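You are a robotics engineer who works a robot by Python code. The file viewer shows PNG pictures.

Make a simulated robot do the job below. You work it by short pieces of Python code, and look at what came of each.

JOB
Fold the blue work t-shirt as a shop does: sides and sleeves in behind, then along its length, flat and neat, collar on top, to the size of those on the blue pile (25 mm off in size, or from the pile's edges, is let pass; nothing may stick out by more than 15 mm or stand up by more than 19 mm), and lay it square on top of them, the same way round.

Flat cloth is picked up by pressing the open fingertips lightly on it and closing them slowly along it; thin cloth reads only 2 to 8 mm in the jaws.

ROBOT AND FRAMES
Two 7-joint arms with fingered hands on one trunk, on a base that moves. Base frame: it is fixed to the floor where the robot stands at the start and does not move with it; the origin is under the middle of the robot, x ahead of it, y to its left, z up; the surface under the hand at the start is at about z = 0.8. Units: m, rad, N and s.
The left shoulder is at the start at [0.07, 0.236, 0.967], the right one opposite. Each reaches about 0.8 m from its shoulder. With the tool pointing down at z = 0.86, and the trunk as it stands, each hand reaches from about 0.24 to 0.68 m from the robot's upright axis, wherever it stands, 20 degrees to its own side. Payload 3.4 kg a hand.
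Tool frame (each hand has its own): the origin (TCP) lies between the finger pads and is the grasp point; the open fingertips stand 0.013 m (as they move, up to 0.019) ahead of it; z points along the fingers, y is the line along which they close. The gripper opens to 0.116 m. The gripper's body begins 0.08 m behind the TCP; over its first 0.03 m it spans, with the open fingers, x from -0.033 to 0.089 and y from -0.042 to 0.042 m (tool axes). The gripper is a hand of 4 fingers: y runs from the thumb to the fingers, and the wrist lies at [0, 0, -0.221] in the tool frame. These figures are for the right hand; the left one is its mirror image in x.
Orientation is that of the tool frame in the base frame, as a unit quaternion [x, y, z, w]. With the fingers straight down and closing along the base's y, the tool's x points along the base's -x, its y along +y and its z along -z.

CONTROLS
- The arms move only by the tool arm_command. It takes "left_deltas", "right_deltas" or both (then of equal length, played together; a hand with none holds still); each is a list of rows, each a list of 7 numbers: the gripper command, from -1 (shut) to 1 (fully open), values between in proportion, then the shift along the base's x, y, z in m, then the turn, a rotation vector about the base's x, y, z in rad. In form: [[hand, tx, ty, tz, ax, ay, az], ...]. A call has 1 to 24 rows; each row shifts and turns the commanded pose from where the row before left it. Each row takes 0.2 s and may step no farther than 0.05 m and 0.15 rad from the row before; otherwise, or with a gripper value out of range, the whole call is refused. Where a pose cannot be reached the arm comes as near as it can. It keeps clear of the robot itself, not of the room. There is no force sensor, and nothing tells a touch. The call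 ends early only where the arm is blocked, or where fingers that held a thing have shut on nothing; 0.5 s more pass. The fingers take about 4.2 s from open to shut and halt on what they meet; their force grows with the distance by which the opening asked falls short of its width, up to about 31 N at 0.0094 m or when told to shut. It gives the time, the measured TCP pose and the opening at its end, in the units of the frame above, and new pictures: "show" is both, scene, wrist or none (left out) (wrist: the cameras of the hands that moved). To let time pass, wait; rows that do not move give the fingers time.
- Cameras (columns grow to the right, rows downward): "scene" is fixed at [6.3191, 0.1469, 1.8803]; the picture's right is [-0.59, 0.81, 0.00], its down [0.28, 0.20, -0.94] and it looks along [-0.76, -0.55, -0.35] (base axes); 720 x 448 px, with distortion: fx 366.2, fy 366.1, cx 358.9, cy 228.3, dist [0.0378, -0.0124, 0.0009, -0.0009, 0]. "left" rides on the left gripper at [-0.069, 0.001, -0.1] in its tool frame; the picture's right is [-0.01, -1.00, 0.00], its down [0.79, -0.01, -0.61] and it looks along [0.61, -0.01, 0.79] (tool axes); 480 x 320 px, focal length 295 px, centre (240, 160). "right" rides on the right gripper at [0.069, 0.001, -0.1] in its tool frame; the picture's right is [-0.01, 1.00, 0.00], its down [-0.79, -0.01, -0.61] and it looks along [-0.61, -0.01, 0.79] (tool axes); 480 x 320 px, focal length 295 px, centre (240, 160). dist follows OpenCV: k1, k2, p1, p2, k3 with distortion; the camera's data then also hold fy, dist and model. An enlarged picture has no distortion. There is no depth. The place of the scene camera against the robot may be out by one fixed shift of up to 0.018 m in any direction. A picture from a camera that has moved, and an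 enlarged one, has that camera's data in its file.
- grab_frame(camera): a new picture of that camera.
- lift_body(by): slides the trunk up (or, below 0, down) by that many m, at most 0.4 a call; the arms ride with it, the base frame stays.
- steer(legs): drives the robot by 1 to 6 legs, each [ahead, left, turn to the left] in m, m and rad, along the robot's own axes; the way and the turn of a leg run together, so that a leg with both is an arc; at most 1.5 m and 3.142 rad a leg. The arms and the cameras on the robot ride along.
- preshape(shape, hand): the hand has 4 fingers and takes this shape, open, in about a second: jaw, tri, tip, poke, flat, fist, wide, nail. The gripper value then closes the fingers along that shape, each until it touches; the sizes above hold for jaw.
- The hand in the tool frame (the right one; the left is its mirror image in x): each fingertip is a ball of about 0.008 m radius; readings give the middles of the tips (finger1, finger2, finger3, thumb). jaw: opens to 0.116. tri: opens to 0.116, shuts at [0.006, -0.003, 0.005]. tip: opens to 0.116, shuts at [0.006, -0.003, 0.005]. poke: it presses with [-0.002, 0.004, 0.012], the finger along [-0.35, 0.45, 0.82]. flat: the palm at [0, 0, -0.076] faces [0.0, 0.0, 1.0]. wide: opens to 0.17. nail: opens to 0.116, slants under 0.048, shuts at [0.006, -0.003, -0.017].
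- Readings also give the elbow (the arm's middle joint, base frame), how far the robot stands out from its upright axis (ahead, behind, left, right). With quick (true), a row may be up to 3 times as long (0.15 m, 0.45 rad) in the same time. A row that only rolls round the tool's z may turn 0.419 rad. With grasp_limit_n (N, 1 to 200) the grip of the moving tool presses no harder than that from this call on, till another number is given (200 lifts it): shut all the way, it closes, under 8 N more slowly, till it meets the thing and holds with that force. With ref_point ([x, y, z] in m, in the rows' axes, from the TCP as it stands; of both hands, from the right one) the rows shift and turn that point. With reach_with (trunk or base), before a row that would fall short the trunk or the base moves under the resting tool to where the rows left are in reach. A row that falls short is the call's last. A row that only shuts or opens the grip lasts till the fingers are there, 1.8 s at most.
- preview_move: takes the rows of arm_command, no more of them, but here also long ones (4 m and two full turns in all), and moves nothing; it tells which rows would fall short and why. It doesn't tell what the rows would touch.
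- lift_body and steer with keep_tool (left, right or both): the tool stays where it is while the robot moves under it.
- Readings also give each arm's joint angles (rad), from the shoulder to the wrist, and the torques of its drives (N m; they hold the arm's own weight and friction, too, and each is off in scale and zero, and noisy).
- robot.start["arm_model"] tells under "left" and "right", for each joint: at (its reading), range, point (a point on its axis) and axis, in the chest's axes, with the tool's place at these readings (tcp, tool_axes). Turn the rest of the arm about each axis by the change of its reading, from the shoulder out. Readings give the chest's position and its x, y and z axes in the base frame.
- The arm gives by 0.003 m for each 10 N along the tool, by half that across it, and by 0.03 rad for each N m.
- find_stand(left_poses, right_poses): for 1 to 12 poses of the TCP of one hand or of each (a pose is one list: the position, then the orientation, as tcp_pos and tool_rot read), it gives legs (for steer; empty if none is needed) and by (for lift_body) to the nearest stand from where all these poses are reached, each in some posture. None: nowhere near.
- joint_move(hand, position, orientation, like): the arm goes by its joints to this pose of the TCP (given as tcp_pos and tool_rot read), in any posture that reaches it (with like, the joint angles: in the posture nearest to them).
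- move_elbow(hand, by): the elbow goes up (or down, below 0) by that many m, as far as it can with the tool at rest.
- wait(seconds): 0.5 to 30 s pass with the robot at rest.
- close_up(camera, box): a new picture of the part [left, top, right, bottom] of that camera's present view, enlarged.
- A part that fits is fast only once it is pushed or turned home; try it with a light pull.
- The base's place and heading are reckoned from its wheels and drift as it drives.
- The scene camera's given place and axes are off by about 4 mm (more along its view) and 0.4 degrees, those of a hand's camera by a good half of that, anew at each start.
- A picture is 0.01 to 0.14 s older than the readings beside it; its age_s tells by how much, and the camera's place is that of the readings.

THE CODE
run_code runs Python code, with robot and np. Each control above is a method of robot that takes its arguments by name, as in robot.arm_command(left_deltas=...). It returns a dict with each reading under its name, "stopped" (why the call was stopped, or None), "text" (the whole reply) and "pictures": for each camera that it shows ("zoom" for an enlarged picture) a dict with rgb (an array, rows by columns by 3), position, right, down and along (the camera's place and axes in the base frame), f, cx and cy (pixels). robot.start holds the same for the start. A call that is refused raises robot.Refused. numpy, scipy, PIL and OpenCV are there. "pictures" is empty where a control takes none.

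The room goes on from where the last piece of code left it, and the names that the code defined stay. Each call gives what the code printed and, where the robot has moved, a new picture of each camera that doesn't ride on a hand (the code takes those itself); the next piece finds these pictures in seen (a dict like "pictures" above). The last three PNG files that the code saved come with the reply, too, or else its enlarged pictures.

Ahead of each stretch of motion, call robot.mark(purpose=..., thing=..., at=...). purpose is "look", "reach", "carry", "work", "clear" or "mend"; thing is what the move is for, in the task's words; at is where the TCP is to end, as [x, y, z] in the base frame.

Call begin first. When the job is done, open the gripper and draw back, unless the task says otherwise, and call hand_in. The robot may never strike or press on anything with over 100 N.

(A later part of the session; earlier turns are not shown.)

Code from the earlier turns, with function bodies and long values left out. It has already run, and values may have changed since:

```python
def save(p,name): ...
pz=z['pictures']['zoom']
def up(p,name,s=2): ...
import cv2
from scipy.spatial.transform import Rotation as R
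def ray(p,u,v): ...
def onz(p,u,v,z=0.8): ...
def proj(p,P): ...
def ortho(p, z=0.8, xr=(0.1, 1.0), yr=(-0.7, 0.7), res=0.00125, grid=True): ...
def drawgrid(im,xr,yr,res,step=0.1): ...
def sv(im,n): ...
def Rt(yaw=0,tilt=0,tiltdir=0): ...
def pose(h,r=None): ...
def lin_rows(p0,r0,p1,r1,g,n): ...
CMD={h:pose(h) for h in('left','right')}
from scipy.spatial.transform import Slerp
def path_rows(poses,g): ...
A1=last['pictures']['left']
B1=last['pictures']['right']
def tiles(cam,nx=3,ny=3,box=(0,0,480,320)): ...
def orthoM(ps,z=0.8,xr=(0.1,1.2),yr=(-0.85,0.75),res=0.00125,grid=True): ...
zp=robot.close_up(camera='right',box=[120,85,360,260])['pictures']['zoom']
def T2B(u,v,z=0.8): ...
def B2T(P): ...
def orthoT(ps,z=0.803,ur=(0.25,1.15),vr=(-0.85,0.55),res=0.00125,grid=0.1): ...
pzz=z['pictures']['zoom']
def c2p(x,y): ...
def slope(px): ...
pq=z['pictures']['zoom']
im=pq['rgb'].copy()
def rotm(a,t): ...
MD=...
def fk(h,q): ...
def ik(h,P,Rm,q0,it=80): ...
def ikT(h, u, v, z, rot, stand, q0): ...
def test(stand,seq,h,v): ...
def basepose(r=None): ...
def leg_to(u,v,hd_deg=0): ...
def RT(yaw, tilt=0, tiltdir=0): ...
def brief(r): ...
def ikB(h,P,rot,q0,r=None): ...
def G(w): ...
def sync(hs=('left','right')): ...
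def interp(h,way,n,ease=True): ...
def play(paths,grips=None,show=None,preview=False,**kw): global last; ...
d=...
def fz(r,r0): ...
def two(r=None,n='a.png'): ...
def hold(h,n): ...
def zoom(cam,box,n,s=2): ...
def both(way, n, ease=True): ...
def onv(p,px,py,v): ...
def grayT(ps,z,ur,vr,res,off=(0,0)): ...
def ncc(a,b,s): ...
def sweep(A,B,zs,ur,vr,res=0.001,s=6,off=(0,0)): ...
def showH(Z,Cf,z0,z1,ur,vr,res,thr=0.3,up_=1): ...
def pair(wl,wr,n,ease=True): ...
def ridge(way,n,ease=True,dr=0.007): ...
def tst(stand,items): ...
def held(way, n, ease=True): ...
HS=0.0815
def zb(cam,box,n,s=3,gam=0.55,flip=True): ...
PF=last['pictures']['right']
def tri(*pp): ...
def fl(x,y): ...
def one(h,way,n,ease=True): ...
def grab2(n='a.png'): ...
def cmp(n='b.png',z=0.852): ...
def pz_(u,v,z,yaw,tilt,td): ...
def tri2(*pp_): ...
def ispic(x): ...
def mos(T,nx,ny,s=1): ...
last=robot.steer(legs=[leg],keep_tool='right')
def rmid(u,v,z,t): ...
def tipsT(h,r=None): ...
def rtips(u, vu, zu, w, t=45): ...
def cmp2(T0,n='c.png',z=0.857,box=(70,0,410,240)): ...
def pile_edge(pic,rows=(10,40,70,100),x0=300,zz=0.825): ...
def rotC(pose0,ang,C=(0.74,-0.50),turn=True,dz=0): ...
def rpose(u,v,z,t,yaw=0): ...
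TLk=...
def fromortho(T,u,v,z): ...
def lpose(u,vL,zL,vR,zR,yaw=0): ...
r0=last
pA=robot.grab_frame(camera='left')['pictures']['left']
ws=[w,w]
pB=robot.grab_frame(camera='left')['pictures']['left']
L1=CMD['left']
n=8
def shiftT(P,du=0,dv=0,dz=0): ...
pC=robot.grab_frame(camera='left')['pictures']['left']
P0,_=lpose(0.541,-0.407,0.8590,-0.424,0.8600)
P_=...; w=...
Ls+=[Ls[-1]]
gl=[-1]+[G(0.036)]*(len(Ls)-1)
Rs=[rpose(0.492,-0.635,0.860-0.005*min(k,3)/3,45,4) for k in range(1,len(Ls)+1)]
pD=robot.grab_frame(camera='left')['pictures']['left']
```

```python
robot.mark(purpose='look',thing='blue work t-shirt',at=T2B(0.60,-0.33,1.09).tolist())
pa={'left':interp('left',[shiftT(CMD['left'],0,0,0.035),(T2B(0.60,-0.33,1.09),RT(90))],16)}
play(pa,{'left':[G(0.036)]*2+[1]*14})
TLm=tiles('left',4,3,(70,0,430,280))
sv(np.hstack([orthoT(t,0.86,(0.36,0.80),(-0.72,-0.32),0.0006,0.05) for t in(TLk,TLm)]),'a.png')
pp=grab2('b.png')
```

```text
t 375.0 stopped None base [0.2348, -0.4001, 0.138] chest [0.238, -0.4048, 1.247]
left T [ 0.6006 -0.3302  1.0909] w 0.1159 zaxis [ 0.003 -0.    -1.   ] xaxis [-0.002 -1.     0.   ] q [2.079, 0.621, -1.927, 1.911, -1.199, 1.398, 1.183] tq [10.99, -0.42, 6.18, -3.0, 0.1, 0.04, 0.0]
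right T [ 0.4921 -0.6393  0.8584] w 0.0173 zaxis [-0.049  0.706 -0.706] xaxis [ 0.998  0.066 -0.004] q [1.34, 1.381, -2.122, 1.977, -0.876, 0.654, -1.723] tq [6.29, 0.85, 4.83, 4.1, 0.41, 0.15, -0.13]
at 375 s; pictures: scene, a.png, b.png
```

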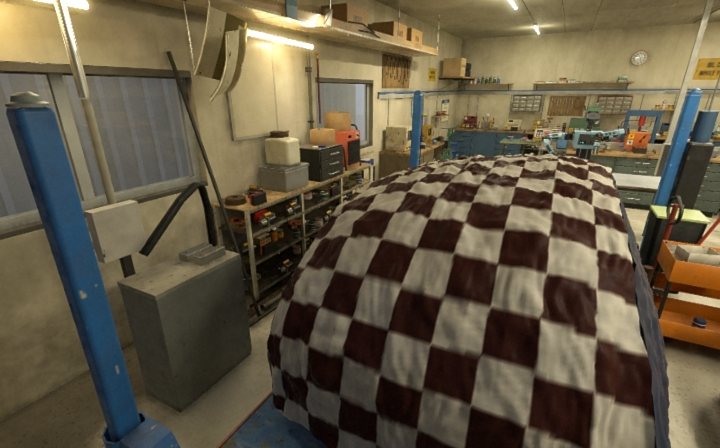

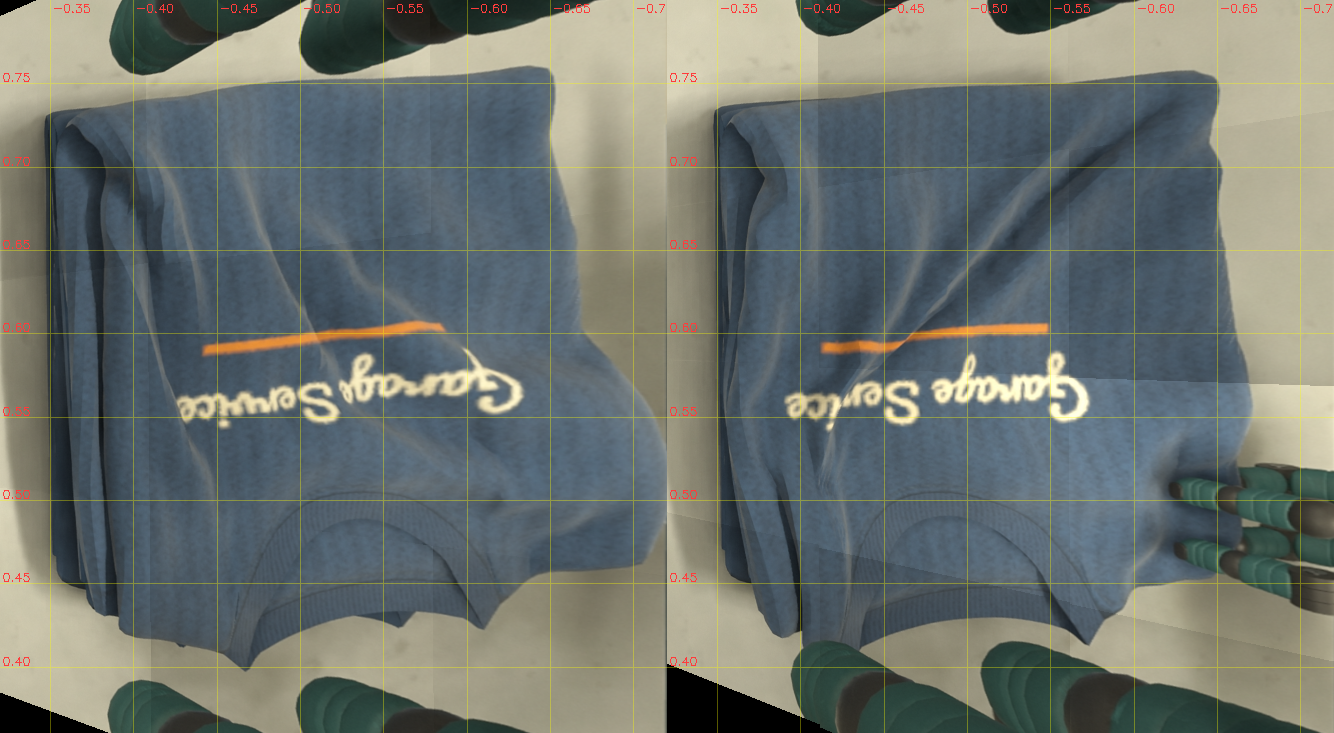

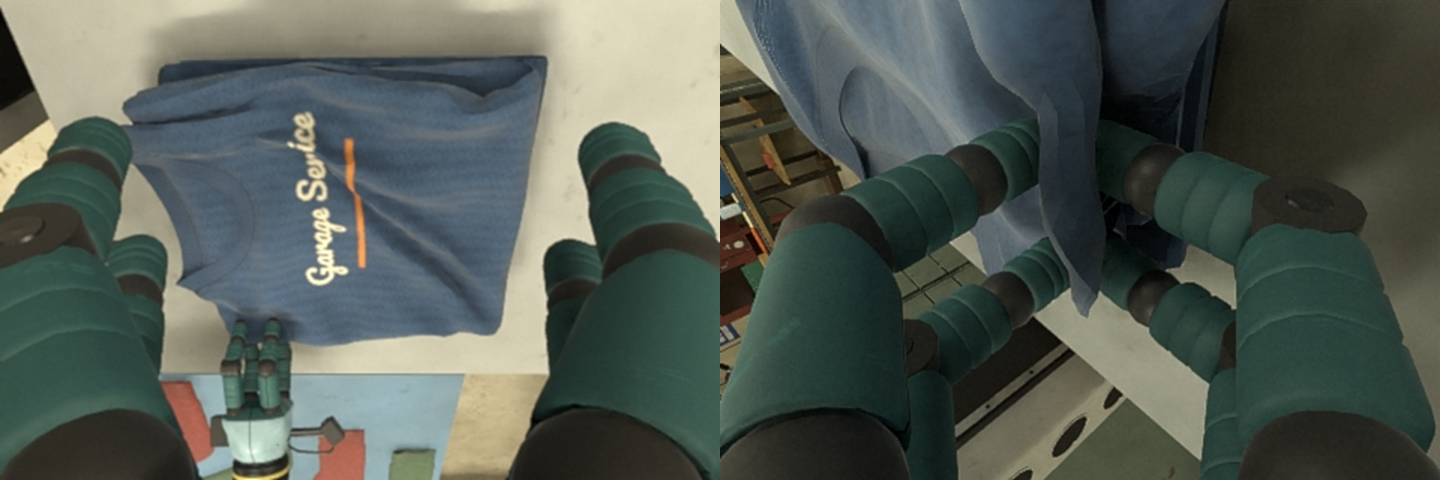

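```python
robot.mark(purpose='mend',thing='blue work t-shirt',at=T2B(0.44,-0.39,0.87).tolist())
play(one('left',[(0.515,-0.335,1.085,90,0)],5),{'left':1})
TLn=tiles('left',4,3,(100,0,460,280))
ur=(0.39,0.76); vr=(-0.70,-0.33)
zs=np.arange(0.825,0.905,0.001)
Z,Cf=sweep(TLm,TLn,zs,ur,vr,0.001,5,(0.0,0.0))
sv(showH(Z,Cf,0.835,0.89,ur,vr,0.001,0.3,2),'a.png')
sv(orthoT(TLn,0.86,(0.36,0.60),(-0.52,-0.32),0.0003,0.02),'b.png')
print(HS); print(last['text'][700:])
```

```text
t 376.5 stopped None base [0.2348, -0.4001, 0.138] chest [0.2378, -0.4048, 1.2486]
left T [ 0.5162 -0.3354  1.0855] w 0.1159 zaxis [ 0.003 -0.    -1.   ] xaxis [-0.002 -1.     0.   ] q [2.149, 0.693, -1.915, 2.236, -1.197, 1.344, 1.421] tq [8.22, -0.29, 5.45, -2.44, 0.12, 0.12, -0.02]
right T [ 0.4921 -0.6393  0.8584] w 0.0173 zaxis [-0.049  0.706 -0.706] xaxis [ 0.998  0.066 -0.004] q [1.337, 1.375, -2.122, 1.972, -0.871, 0.651, -1.73] tq [6.23, 0.65, 4.9, 4.13, 0.36, 0.15, -0.12]
0.0815
s: [1.337, 1.375, -2.122, 1.972, -0.871, 0.651, -1.73]
right_joint torques: [6.23, 0.65, 4.9, 4.13, 0.36, 0.15, -0.12]
right_elbow: [0.444, -0.88, 1.216]
left joints allow a turn about the tool's z of: [4.538, -2.094]
trunk travel left (down, up): [-0.754, 0.186]
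robot x, y, heading: [0.2348, -0.4001, 0.138]
stands out: [0.42, 0.26, 0.46, 0.57]
chest position: [0.2378, -0.4048, 1.2486]
chest axes: [[0.9904, 0.1381, -0.0019], [-0.1381, 0.9904, 0.0009], [0.002, -0.0006, 1.0]]
at 376 s; pictures: scene, a.png, b.png
```

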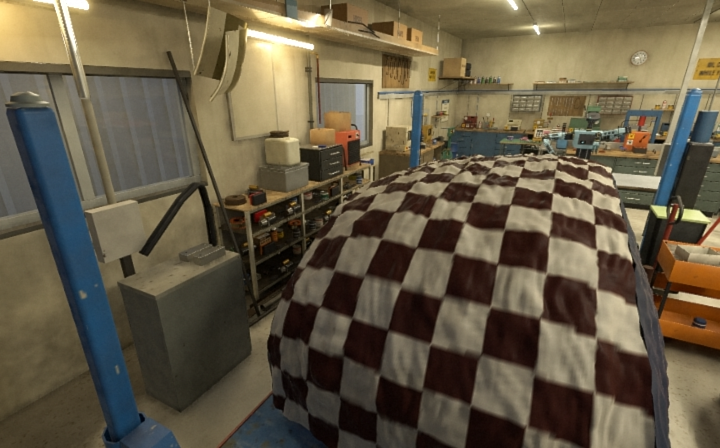

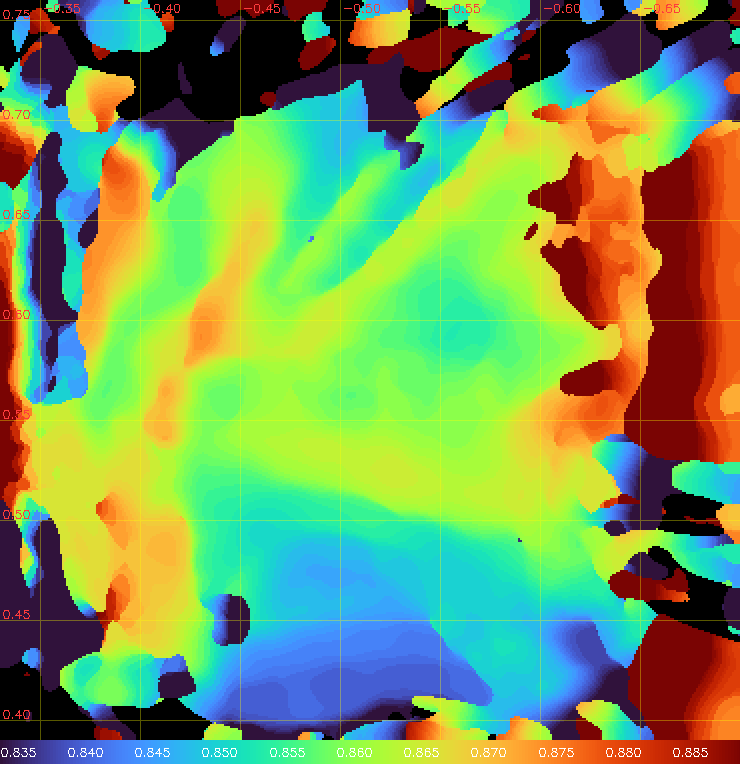

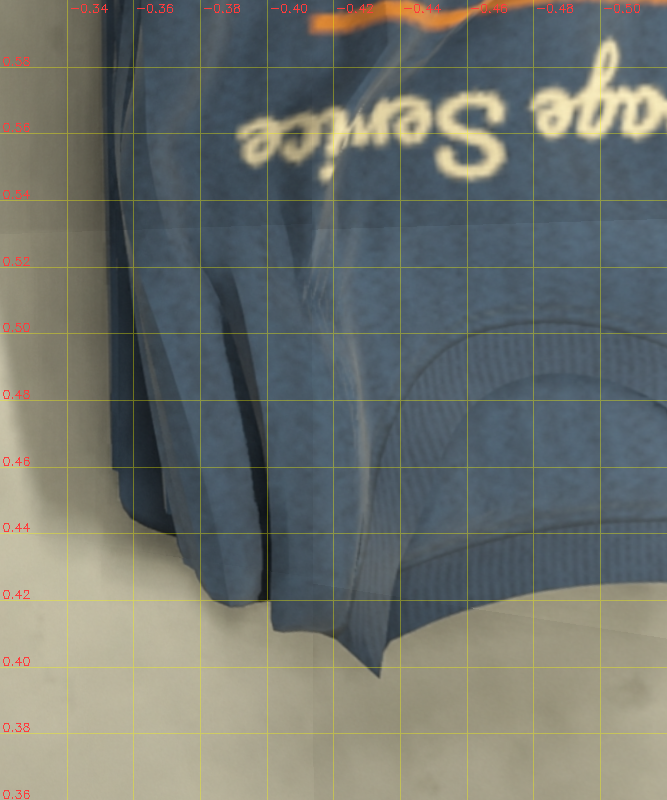

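```python
ims=[cv2.resize(x['rgb'],(720,450)) for x in (pz,pzz,pq)]
print(im.shape,d.shape)
sv(np.vstack([np.hstack(ims[:2]),np.hstack([ims[2],cv2.resize(im,(720,450))])]),'a.png')
sv(np.vstack([np.hstack([cv2.resize(x['rgb'],(720,480)) for x in (A1,B1)]),np.hstack([cv2.resize(x['rgb'],(720,480)) for x in (PF,zp)])]),'b.png')
print(robot.start['text'])
print(MD['left']['rg'],MD['right']['rg'])
```

```text
(450, 720, 3) (500, 500, 3)
time_s: 0.0
left_tcp_pos: [0.5083, 0.2995, 1.074]
left_tool_rot: [0.0, 1.0, 0.0, 0.0]
left_width: 0.1159
left_shape: jaw
left_fingertips: [[-0.0189, 0.0665, 0.0046], [0.0193, 0.0662, 0.0052], [0.0188, -0.066, 0.0051], [-0.0196, -0.0661, 0.0054]]
left_joint angles: [2.55, 0.431, -2.409, 0.85, -0.744, 1.937, -1.375]
left_joint torques: [10.58, -3.06, 3.37, -3.72, 0.13, 0.0, -0.04]
left_elbow: [0.231, 0.333, 1.168]
right_tcp_pos: [0.5076, -0.0449, 1.0593]
right_tool_rot: [-0.001, 1.0, 0.0, 0.0]
right_width: 0.1159
right_shape: jaw
right_fingertips: [[0.019, 0.0658, 0.005], [-0.0189, 0.0657, 0.0046], [-0.0184, -0.0658, 0.0054], [0.0182, -0.0661, 0.0042]]
right_joint angles: [2.417, -0.115, -2.304, 0.586, 2.66, -1.913, -1.007]
right_joint torques: [13.27, 2.67, 1.94, -3.31, 0.02, 0.02, -0.11]
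right_elbow: [0.263, -0.183, 1.156]
trunk travel left (down, up): [-0.473, 0.467]
robot x, y, heading: [-0.0016, 0.0007, -0.005]
stands out: [0.6, 0.26, 0.4, 0.3]
chest position: [0.0029, 0.0009, 0.9667]
chest axes: [[1.0, 0.0, -0.0029], [0.0, 1.0, -0.0009], [0.0029, 0.0009, 1.0]]
[[-1.15192  2.96706]
 [-0.40143  2.56563]
 [-2.56563  2.56563]
 [ 0.03491  2.51327]
 [-2.86234  2.86234]
 [-2.00713  2.00713]
 [-3.00197  3.00197]] [[-1.15192  2.96706]
 [-0.40143  2.56563]
 [-2.56563  2.56563]
 [ 0.03491  2.51327]
 [-2.86234  2.86234]
 [-2.00713  2.00713]
 [-3.00197  3.00197]]
at 376 s; pictures: a.png, b.png
```

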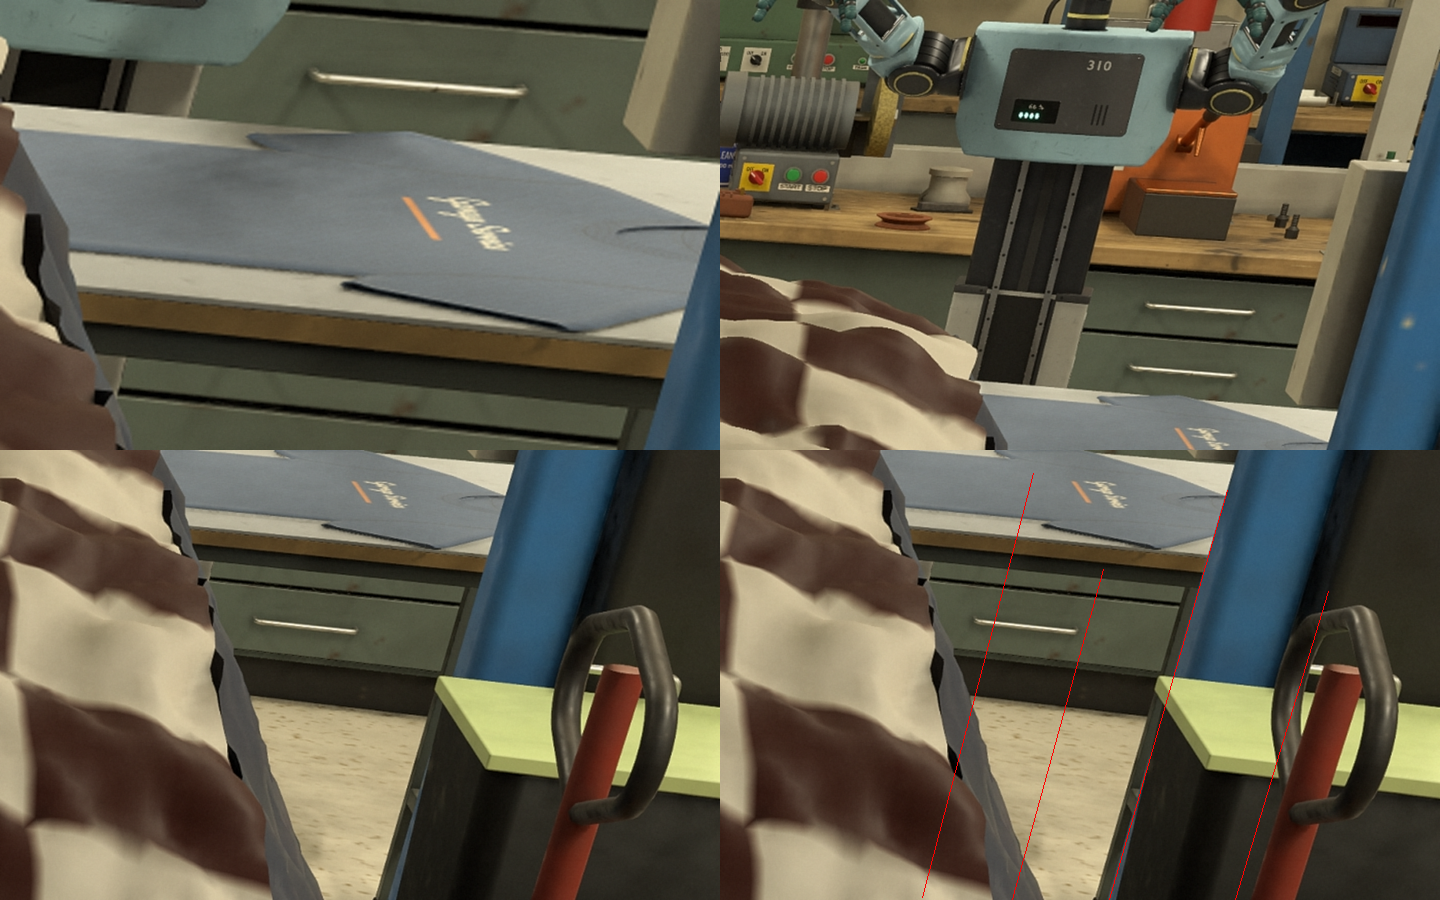

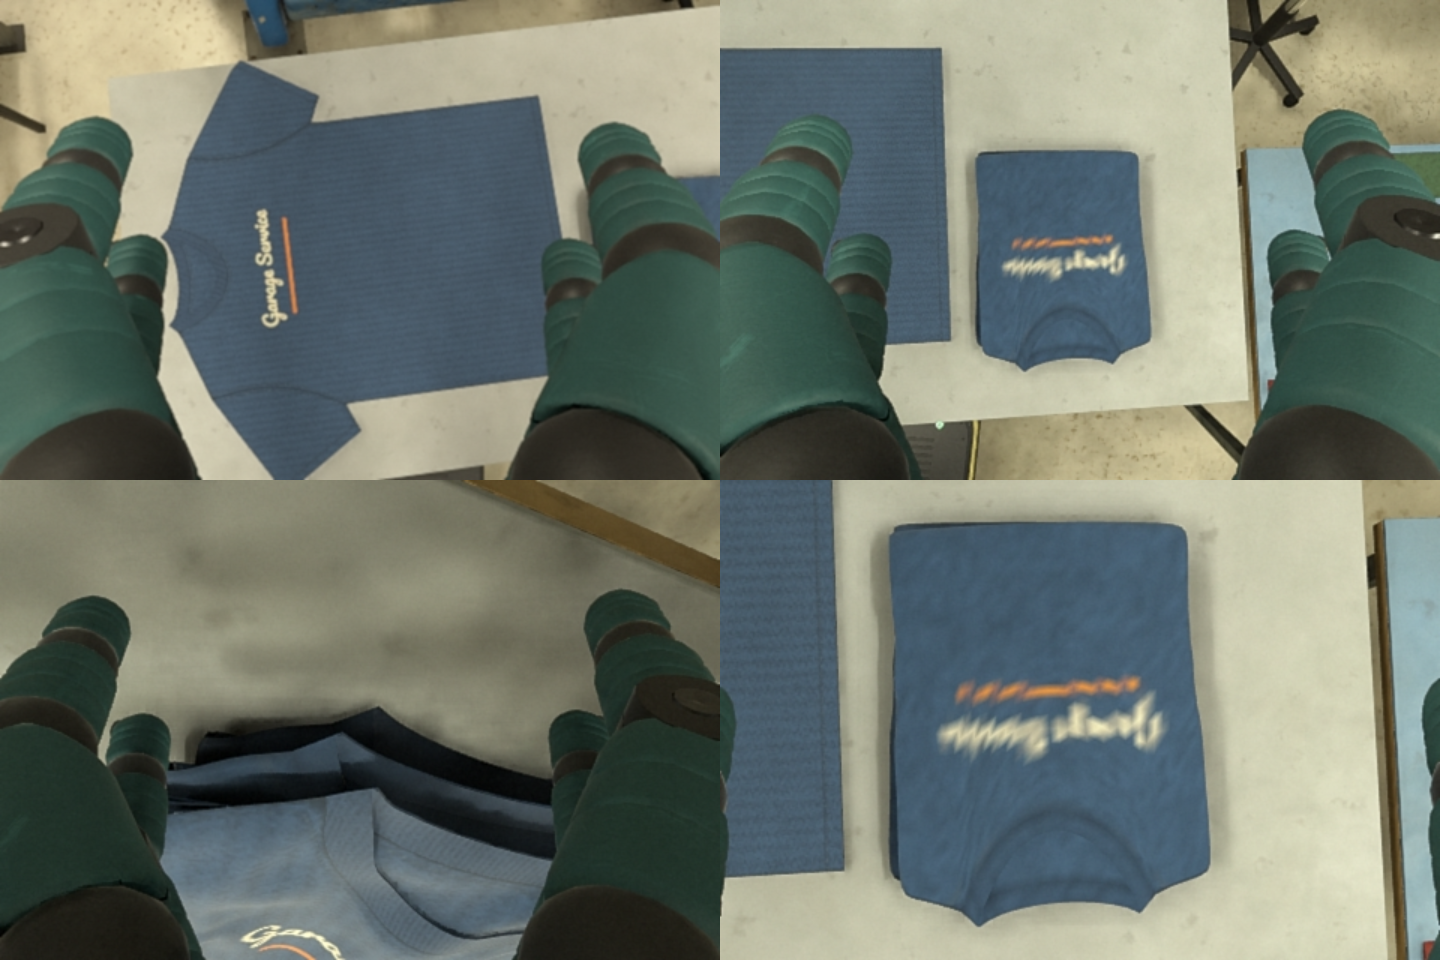

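```python
import inspect
pp=grab2('a.png')
sc=robot.grab_frame(camera='scene')['pictures']['scene']
up(pp['left'],'l.png',2)
up(sc,'s.png',2)
print(last['text'])
```

```text
time_s: 376.5
left_tcp_pos: [0.5579, -0.2603, 1.0855]
left_tool_rot: [0.754, -0.657, 0.001, -0.001]
left_width: 0.1159
left_shape: jaw
left_fingertips: [[-0.0191, 0.0652, 0.0052], [0.0195, 0.0664, 0.0044], [0.0186, -0.0655, 0.0036], [-0.0193, -0.0662, 0.0045]]
left_joint angles: [2.149, 0.693, -1.915, 2.236, -1.197, 1.344, 1.421]
left_joint torques: [8.22, -0.29, 5.45, -2.44, 0.12, 0.12, -0.02]
left_elbow: [0.445, 0.019, 1.365]
right_tcp_pos: [0.5763, -0.5646, 0.8584]
right_tool_rot: [0.919, 0.094, -0.041, -0.381]
right_width: 0.0173
right_shape: jaw
right_fingertips: [[0.0192, 0.005, -0.0001], [-0.0189, 0.0092, 0.0011], [-0.019, -0.0072, 0.0007], [0.0195, -0.0108, 0.0025]]
right_joint angles: [1.337, 1.375, -2.122, 1.972, -0.871, 0.651, -1.73]
right_joint torques: [6.23, 0.65, 4.9, 4.13, 0.36, 0.15, -0.12]
right_elbow: [0.444, -0.88, 1.216]
left joints allow a turn about the tool's z of: [4.538, -2.094]
trunk travel left (down, up): [-0.754, 0.186]
robot x, y, heading: [0.2348, -0.4001, 0.138]
stands out: [0.42, 0.26, 0.46, 0.57]
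chest position: [0.2378, -0.4048, 1.2486]
chest axes: [[0.9904, 0.1381, -0.0019], [-0.1381, 0.9904, 0.0009], [0.002, -0.0006, 1.0]]
at 376 s; pictures: a.png, l.png, s.png
```

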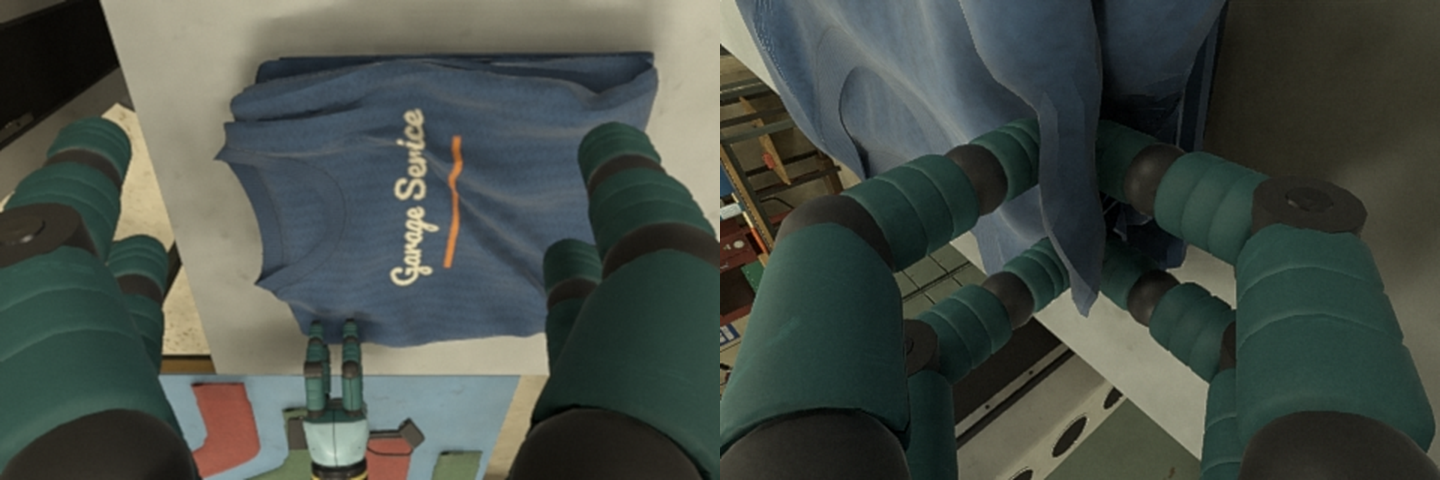

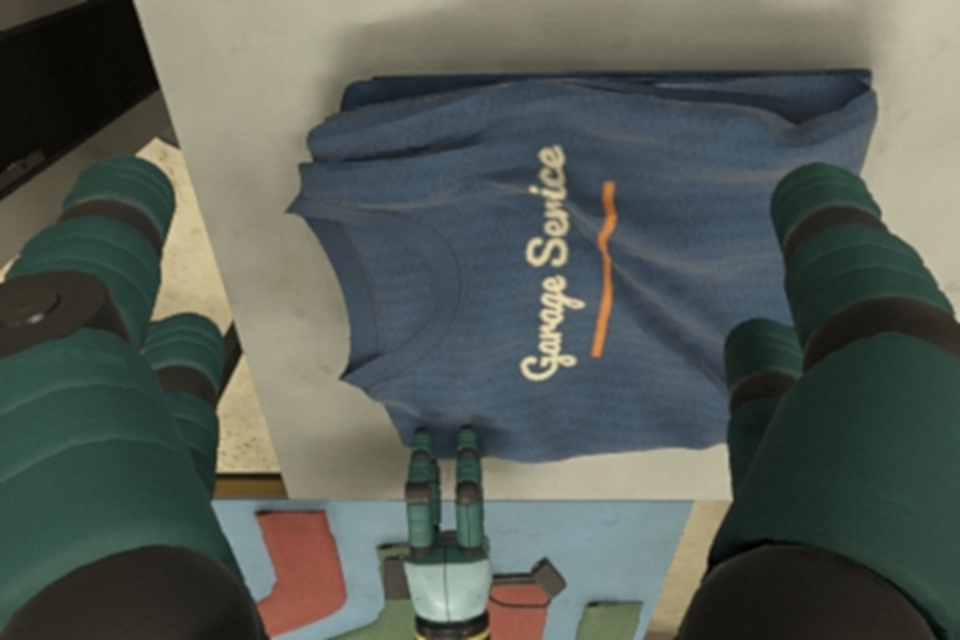

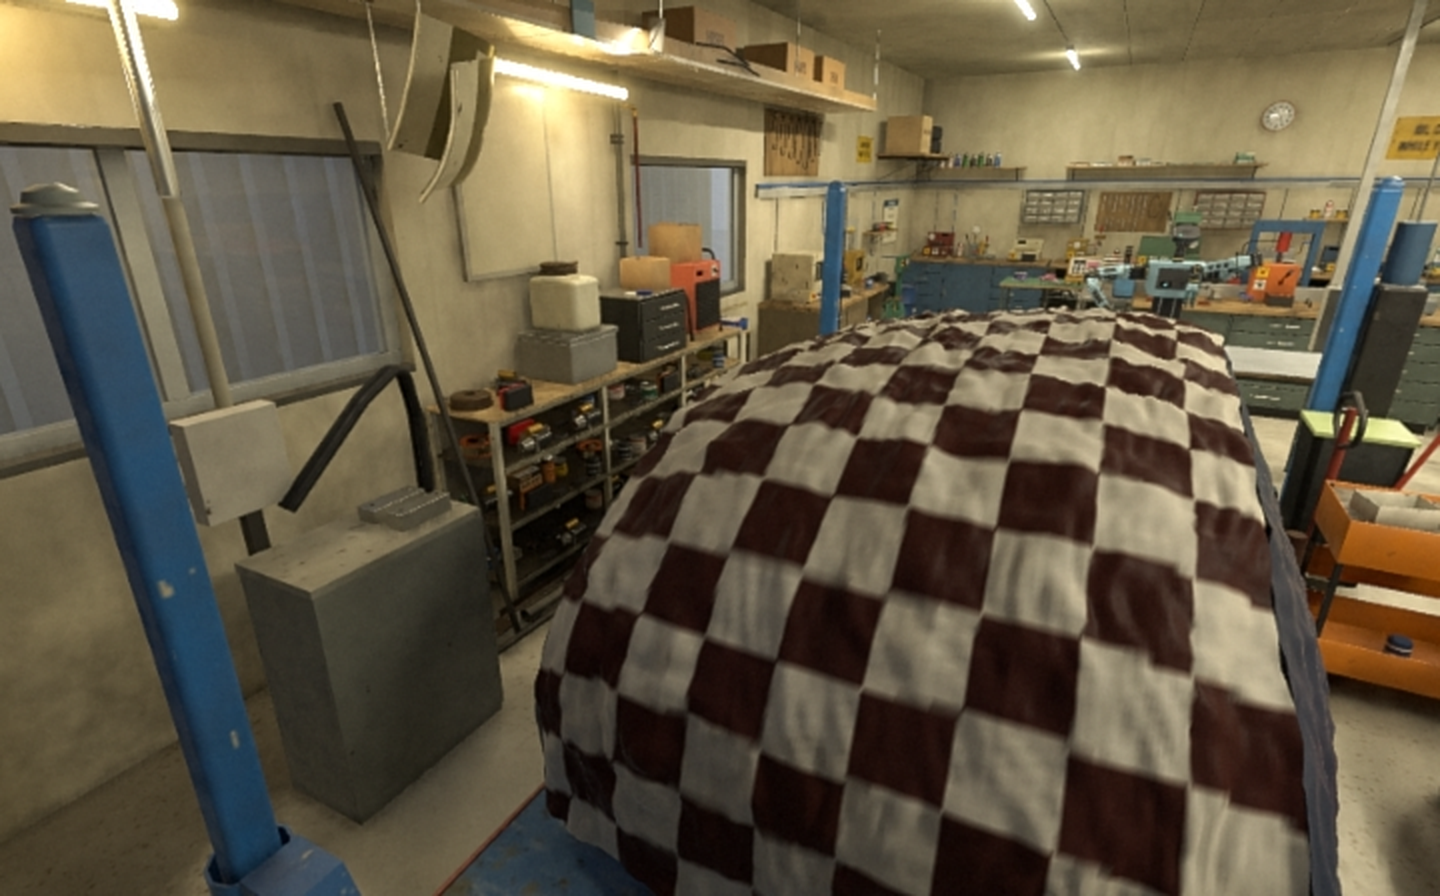

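```python
import time
tl=tiles('left',3,3,(120,20,450,250))
sv(orthoT(tl,0.862,(0.35,0.82),(-0.72,-0.30),0.0005,0.05),'o.png')
z1=zoom('left',[135,25,255,125],'z.png',2)
```

```text
at 376 s; pictures: o.png, z.png
```

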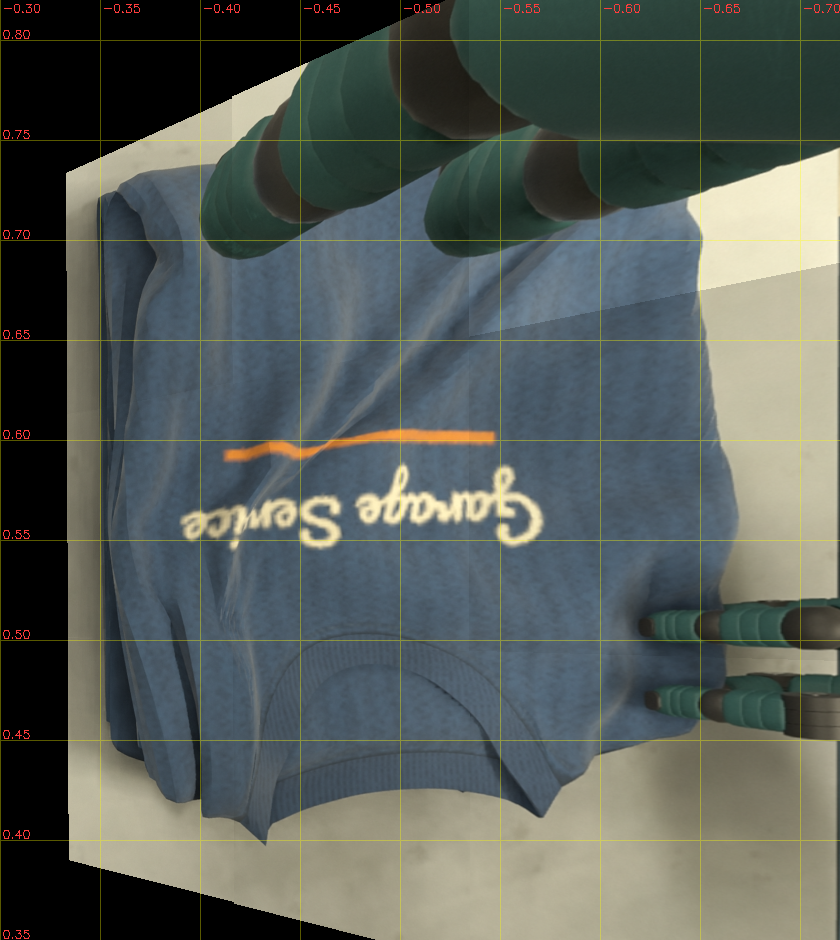

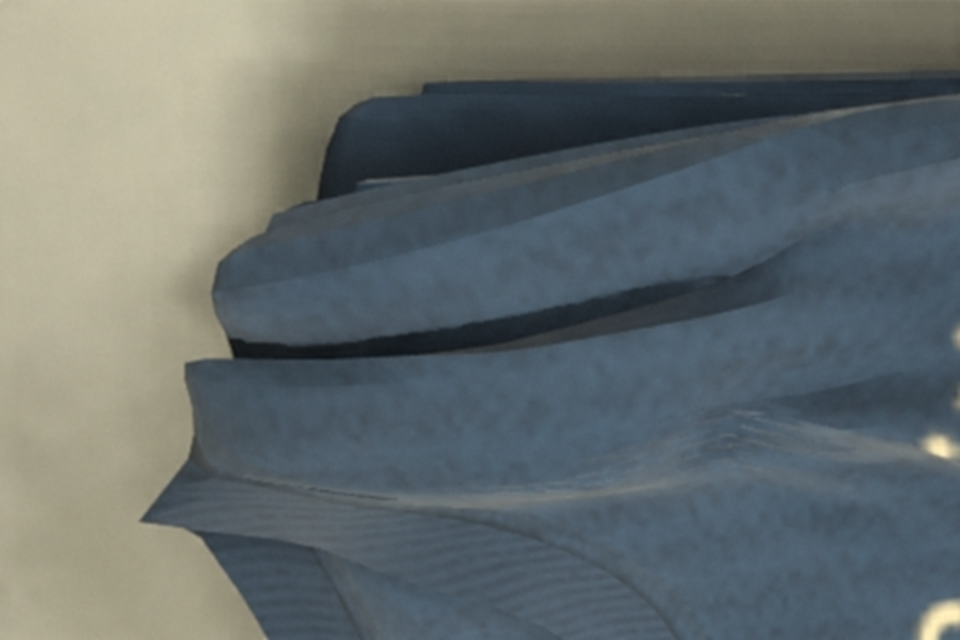

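```python
def sideR(h,t,roll,yaw=0):
    # side grip in table frame; roll 0 = face up (collar toward robot), 90 = hanging, 180 = face down (collar away)
    if h=='left': q=Rt(0,t,-90)*R.from_euler('z',-roll,degrees=True)
    else: q=Rt(180,t,90)*R.from_euler('z',roll,degrees=True)
    return R.from_euler('z',yaw,degrees=True)*q
for h in('left','right'):
    for r in(0,90,180): print(h,r,sideR(h,90,r).as_matrix().T.round(2).tolist())
def simseq(h,seq,q0):
    q=np.array(q0); prev=None
    for (u,v,z,rot,st) in seq:
        if prev is not None:
            sl=Slerp([0,1],R.concatenate([prev[3],rot]))
            for a in np.linspace(0,1,7)[1:]:
                m=lambda x,y:np.array(x)*(1-a)+np.array(y)*a
                P=m(prev[:3],(u,v,z)); q,ep,er,el=ikT(h,*P,sl(a),tuple(m(prev[4],st)),q)
        else: q,ep,er,el=ikT(h,u,v,z,rot,st,q)
        print(h,np.round([u,v,z],2),np.round(st,2),q.round(2),round(ep,3),round(er,3),'elb',el.round(2))
        prev=(u,v,z,rot,st)
st0=(0.18,-0.435,0,1.248)
def plan(h):
    sg=1 if h=='left' else -1; vc=-0.50
    S=[]
    if h=='left': S+=[(0.516,-0.335,1.085,Rt(90),st0),(0.454,-0.375,0.867,Rt(8),st0)]
    S+=[(0.47,vc+sg*0.135,0.87,sideR(h,45,0),st0),
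        (0.55,vc+sg*0.135,1.08,sideR(h,65,50),st0),
        (0.58,vc+sg*0.135,1.28,sideR(h,80,90),st0),
        (0.50,vc+0.04+sg*0.135,1.49,sideR(h,85,90),st0),
        (0.36,-0.02+sg*0.135,1.49,sideR(h,85,90),(0.0,-0.02,0,1.248)),
        (0.55,-0.02+sg*0.135,1.15,sideR(h,80,110),(0.1,-0.02,0,1.15)),
        (0.75,-0.02+sg*0.135,0.95,sideR(h,70,150),(0.25,-0.02,0,1.1)),
        (0.95,-0.02+sg*0.135,0.83,sideR(h,55,180),(0.33,-0.02,0,1.05))]
    return S
for h in('left','right'): simseq(h,plan(h),last[h+'_joint angles'])
```

```text
left 0 [[-1.0, -0.0, -0.0], [0.0, 0.0, -1.0], [0.0, -1.0, -0.0]]
left 90 [[-0.0, -0.0, 1.0], [-1.0, -0.0, -0.0], [0.0, -1.0, -0.0]]
left 180 [[1.0, 0.0, 0.0], [-0.0, -0.0, 1.0], [0.0, -1.0, -0.0]]
right 0 [[1.0, -0.0, -0.0], [-0.0, -0.0, -1.0], [0.0, 1.0, -0.0]]
right 90 [[0.0, -0.0, -1.0], [-1.0, 0.0, -0.0], [0.0, 1.0, -0.0]]
right 180 [[-1.0, 0.0, -0.0], [-0.0, 0.0, 1.0], [0.0, 1.0, -0.0]]
left [ 0.52 -0.34  1.08] [ 0.18 -0.44  0.    1.25] [ 1.93  0.74 -1.72  2.23 -1.29  1.49  1.46] 0.0 0.0 elb [0.28 0.4  0.08]
left [ 0.45 -0.38  0.87] [ 0.18 -0.44  0.    1.25] [ 1.26  0.55 -1.88  2.2  -2.07  1.36  0.31] 0.0 0.0 elb [ 0.3   0.35 -0.08]
left [ 0.47 -0.36  0.87] [ 0.18 -0.44  0.    1.25] [ 0.41  1.12 -1.16  2.2  -1.77  0.67 -0.83] 0.0 0.0 elb [ 0.13  0.47 -0.13]
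left [ 0.55 -0.36  1.08] [ 0.18 -0.44  0.    1.25] [ 0.68  1.23 -0.88  2.2  -0.95  0.82 -0.2 ] 0.0 0.0 elb [ 0.15  0.49 -0.08]
left [ 0.58 -0.36  1.28] [ 0.18 -0.44  0.    1.25] [ 1.11  1.17 -0.83  2.07 -0.57  0.9   0.64] 0.0 0.0 elb [ 0.19  0.48 -0.04]
left [ 0.5  -0.32  1.49] [ 0.18 -0.44  0.    1.25] [ 1.66  1.19 -0.75  1.93 -0.39  1.04  1.1 ] 0.0 0.0 elb [0.19 0.48 0.03]
left [0.36 0.12 1.49] [ 0.   -0.02  0.    1.25] [ 1.69  1.15 -0.83  1.77 -0.37  1.15  0.99] 0.0 0.0 elb [0.19 0.48 0.04]
left [0.55 0.12 1.15] [ 0.1  -0.02  0.    1.15] [ 1.17  1.21 -0.98  1.81 -0.42  1.1   0.72] 0.0 0.0 elb [ 0.18  0.48 -0.03]
left [0.75 0.12 0.95] [ 0.25 -0.02  0.    1.1 ] [ 1.07  1.03 -1.14  1.55 -0.63  1.13  1.22] 0.0 0.0 elb [ 0.22  0.46 -0.07]
left [0.95 0.12 0.83] [ 0.33 -0.02  0.    1.05] [ 1.33  0.47 -1.35  0.63 -0.82  1.39  1.57] 0.0 0.0 elb [ 0.32  0.33 -0.05]
right [ 0.47 -0.64  0.87] [ 0.18 -0.44  0.    1.25] [ 0.47  1.49 -1.24  2.11 -1.07  0.64 -1.55] 0.0 0.0 elb [ 0.1  -0.51 -0.04]
right [ 0.55 -0.64  1.08] [ 0.18 -0.44  0.    1.25] [ 0.44  1.58 -0.69  2.04 -0.49  1.05 -0.71] 0.0 0.0 elb [ 0.09 -0.51 -0.01]
right [ 0.58 -0.64  1.28] [ 0.18 -0.44  0.    1.25] [ 0.86  1.44 -0.59  1.89 -0.29  1.24  0.37] 0.0 0.0 elb [ 0.12 -0.51 -0.02]
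right [ 0.5  -0.6   1.49] [ 0.18 -0.44  0.    1.25] [ 1.59  1.27 -0.68  1.86 -0.31  1.18  1.04] 0.0 0.0 elb [ 0.16 -0.49  0.02]
right [ 0.36 -0.16  1.49] [ 0.   -0.02  0.    1.25] [ 1.69  1.15 -0.83  1.77 -0.38  1.14  1.  ] 0.0 0.0 elb [ 0.2  -0.48  0.04]
right [ 0.55 -0.16  1.15] [ 0.1  -0.02  0.    1.15] [ 1.17  1.21 -0.98  1.81 -0.42  1.09  0.72] 0.0 0.0 elb [ 0.18 -0.48 -0.03]
right [ 0.75 -0.16  0.95] [ 0.25 -0.02  0.    1.1 ] [ 1.07  1.03 -1.14  1.56 -0.64  1.13  1.22] 0.0 0.0 elb [ 0.22 -0.46 -0.07]
right [ 0.95 -0.16  0.83] [ 0.33 -0.02  0.    1.05] [ 1.33  0.47 -1.35  0.63 -0.82  1.38  1.57] 0.0 0.0 elb [ 0.32 -0.33 -0.05]
at 376 s; pictures: none, as the robot has not moved
```

```python
A0=tiles('left',2,2,(135,25,295,135))
robot.mark(purpose='mend',thing='blue work t-shirt: take its left shoulder to fold it anew',at=T2B(0.454,-0.373,0.867).tolist())
play({'left':interp('left',[(T2B(0.456,-0.371,0.915),RT(8))],13)},{'left':G(0.032)})
p1=robot.grab_frame(camera='left')['pictures']['left']; up(p1,'l.png',2)
print(tipsT('left'))
```

```text
t 379.8 stopped None base [0.2348, -0.4001, 0.138] chest [0.2378, -0.405, 1.2478]
left T [ 0.4566 -0.3715  0.9158] w 0.032 zaxis [-0.002 -0.004 -1.   ] xaxis [-0.991 -0.135  0.003] q [1.792, 0.41, -2.161, 2.292, -1.756, 1.059, 0.435] tq [8.49, -0.11, 4.68, -0.39, 0.11, 0.05, -0.03]
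right T [ 0.4921 -0.6393  0.8584] w 0.0173 zaxis [-0.049  0.706 -0.706] xaxis [ 0.998  0.066 -0.004] q [1.339, 1.379, -2.122, 1.974, -0.873, 0.653, -1.726] tq [5.94, 0.61, 4.9, 3.86, 0.42, 0.18, -0.15]
[[ 0.4721 -0.3452  0.9106]
 [ 0.4347 -0.3497  0.9108]
 [ 0.4411 -0.3979  0.9111]
 [ 0.4785 -0.3928  0.9109]]
at 380 s; pictures: scene, l.png
```

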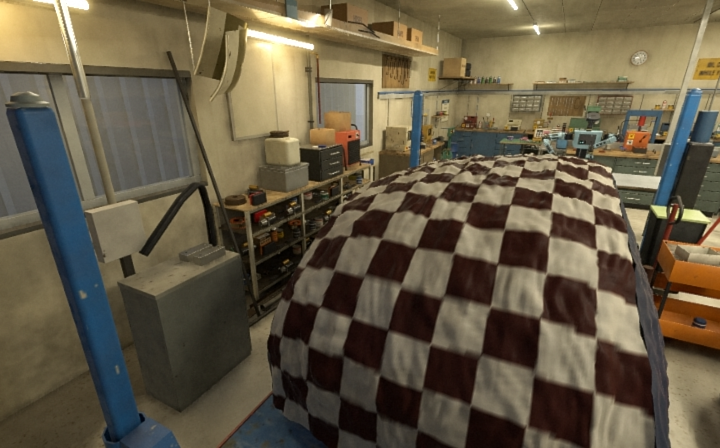

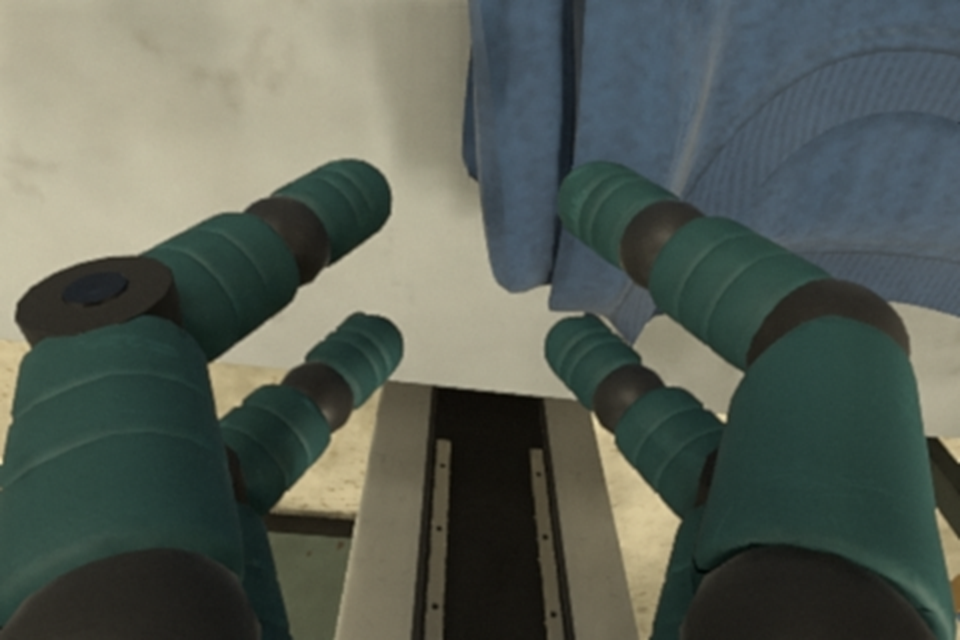

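```python
B0=tiles('left',2,2,(210,0,330,170))
ur=(0.39,0.53);vr=(-0.45,-0.33)
a=orthoT(B0,0.868,ur,vr,0.00025,0.02); b=orthoT(A0,0.868,ur,vr,0.00025,0.02)
sv(np.hstack([a,b]),'o.png')
zs=np.arange(0.835,0.89,0.001)
Z,C=sweep(A0,B0,zs,ur,vr,0.0005,6)
sv(showH(Z,C,0.835,0.885,ur,vr,0.0005,0.25,3),'h.png')
```

```text
at 380 s; pictures: o.png, h.png
```

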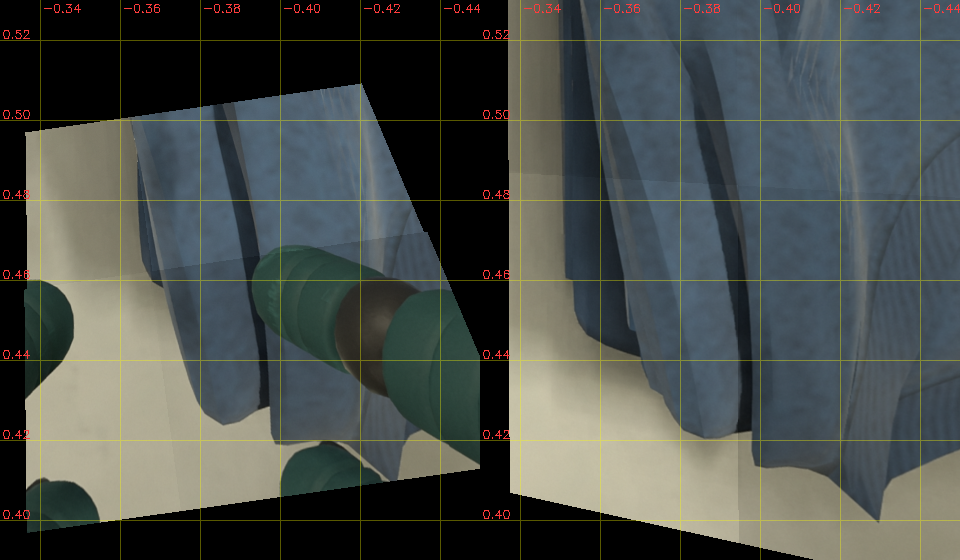

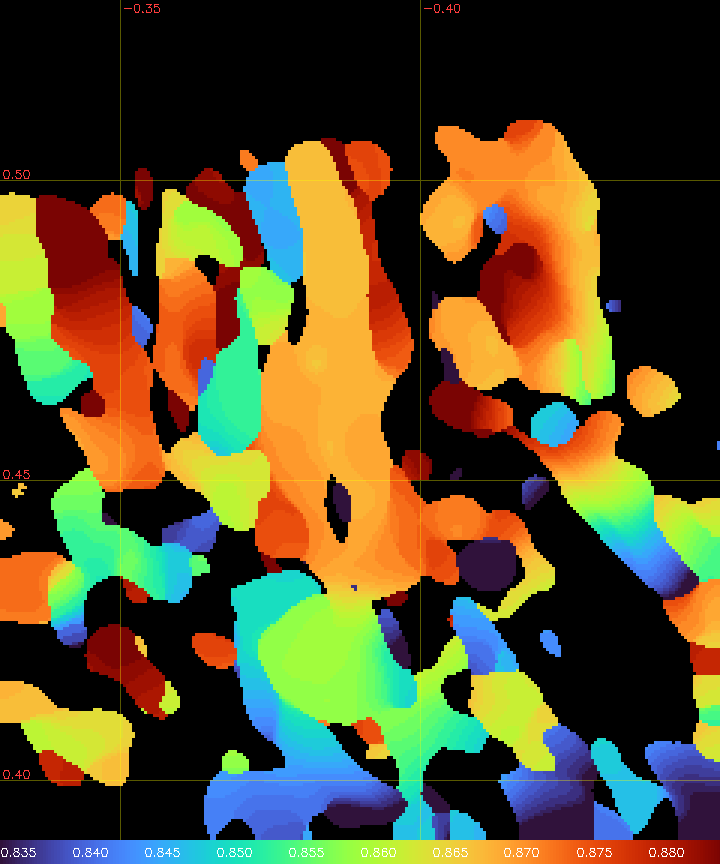

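```python
r0=last
play({'left':interp('left',[(T2B(0.458,-0.369,0.865),RT(8))],5)})
print(fz(last,r0)); print(tipsT('left'))
p1=robot.grab_frame(camera='left')['pictures']['left']; up(p1,'l.png',2)
```

```text
t 381.3 stopped None base [0.2348, -0.4001, 0.138] chest [0.2378, -0.4051, 1.2478]
left T [ 0.4583 -0.3698  0.8664] w 0.032 zaxis [-0.002 -0.002 -1.   ] xaxis [-0.991 -0.137  0.002] q [1.676, 0.365, -2.241, 2.199, -1.892, 1.005, 0.463] tq [8.49, 0.15, 4.52, 0.67, -0.04, -0.07, 0.02]
right T [ 0.4921 -0.6394  0.8584] w 0.0173 zaxis [-0.049  0.706 -0.706] xaxis [ 0.998  0.066 -0.004] q [1.339, 1.379, -2.122, 1.974, -0.873, 0.653, -1.726] tq [5.78, 0.42, 4.88, 3.9, 0.44, 0.14, -0.14]
{'left': -0.3, 'right': 0.2}
[[ 0.4737 -0.3434  0.8612]
 [ 0.4363 -0.3481  0.8614]
 [ 0.4428 -0.3963  0.8617]
 [ 0.4802 -0.3911  0.8615]]
at 381 s; pictures: scene, l.png
```

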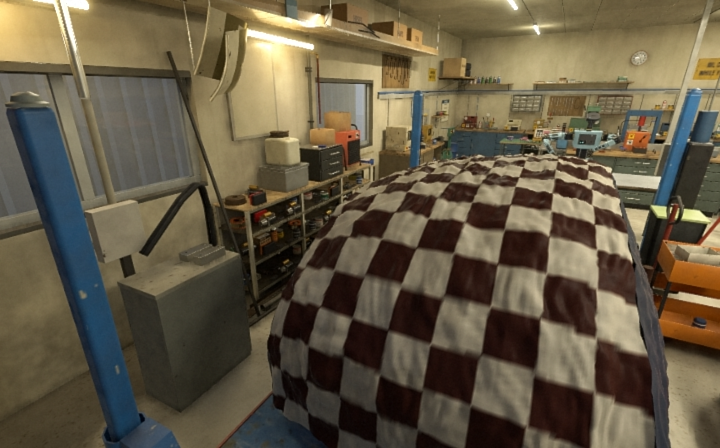

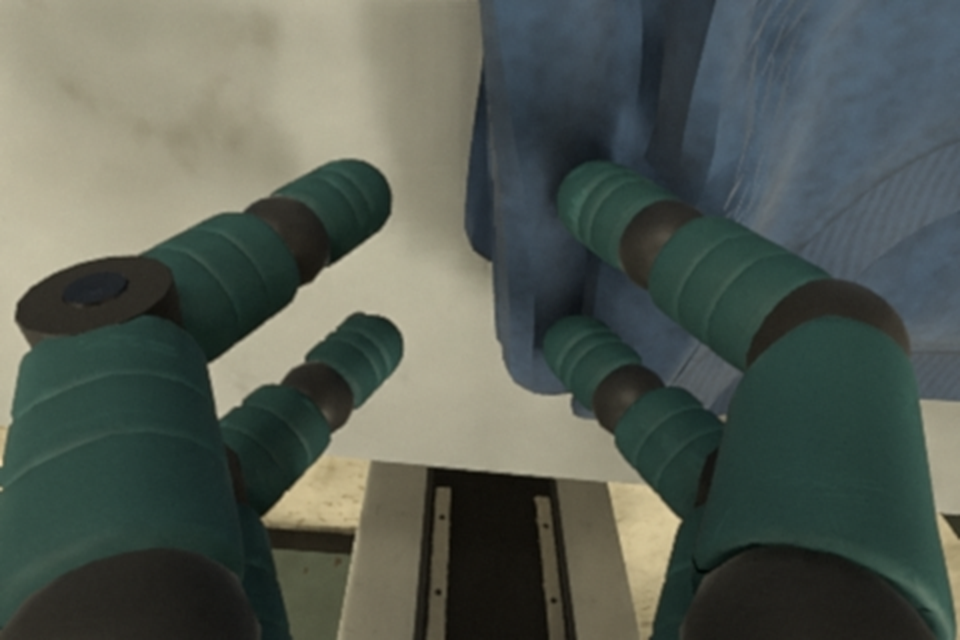

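```python
z1=zoom('left',[190,30,370,220],'z.png',2)
B1=tiles('left',2,2,(190,0,370,220))
ur=(0.40,0.54);vr=(-0.44,-0.33)
a=orthoT(B1,0.856,ur,vr,0.00025,0.02); b=orthoT(B0,0.856,ur,vr,0.00025,0.02)
sv(np.hstack([a,b]),'o.png')
```

```text
at 381 s; pictures: z.png, o.png
```

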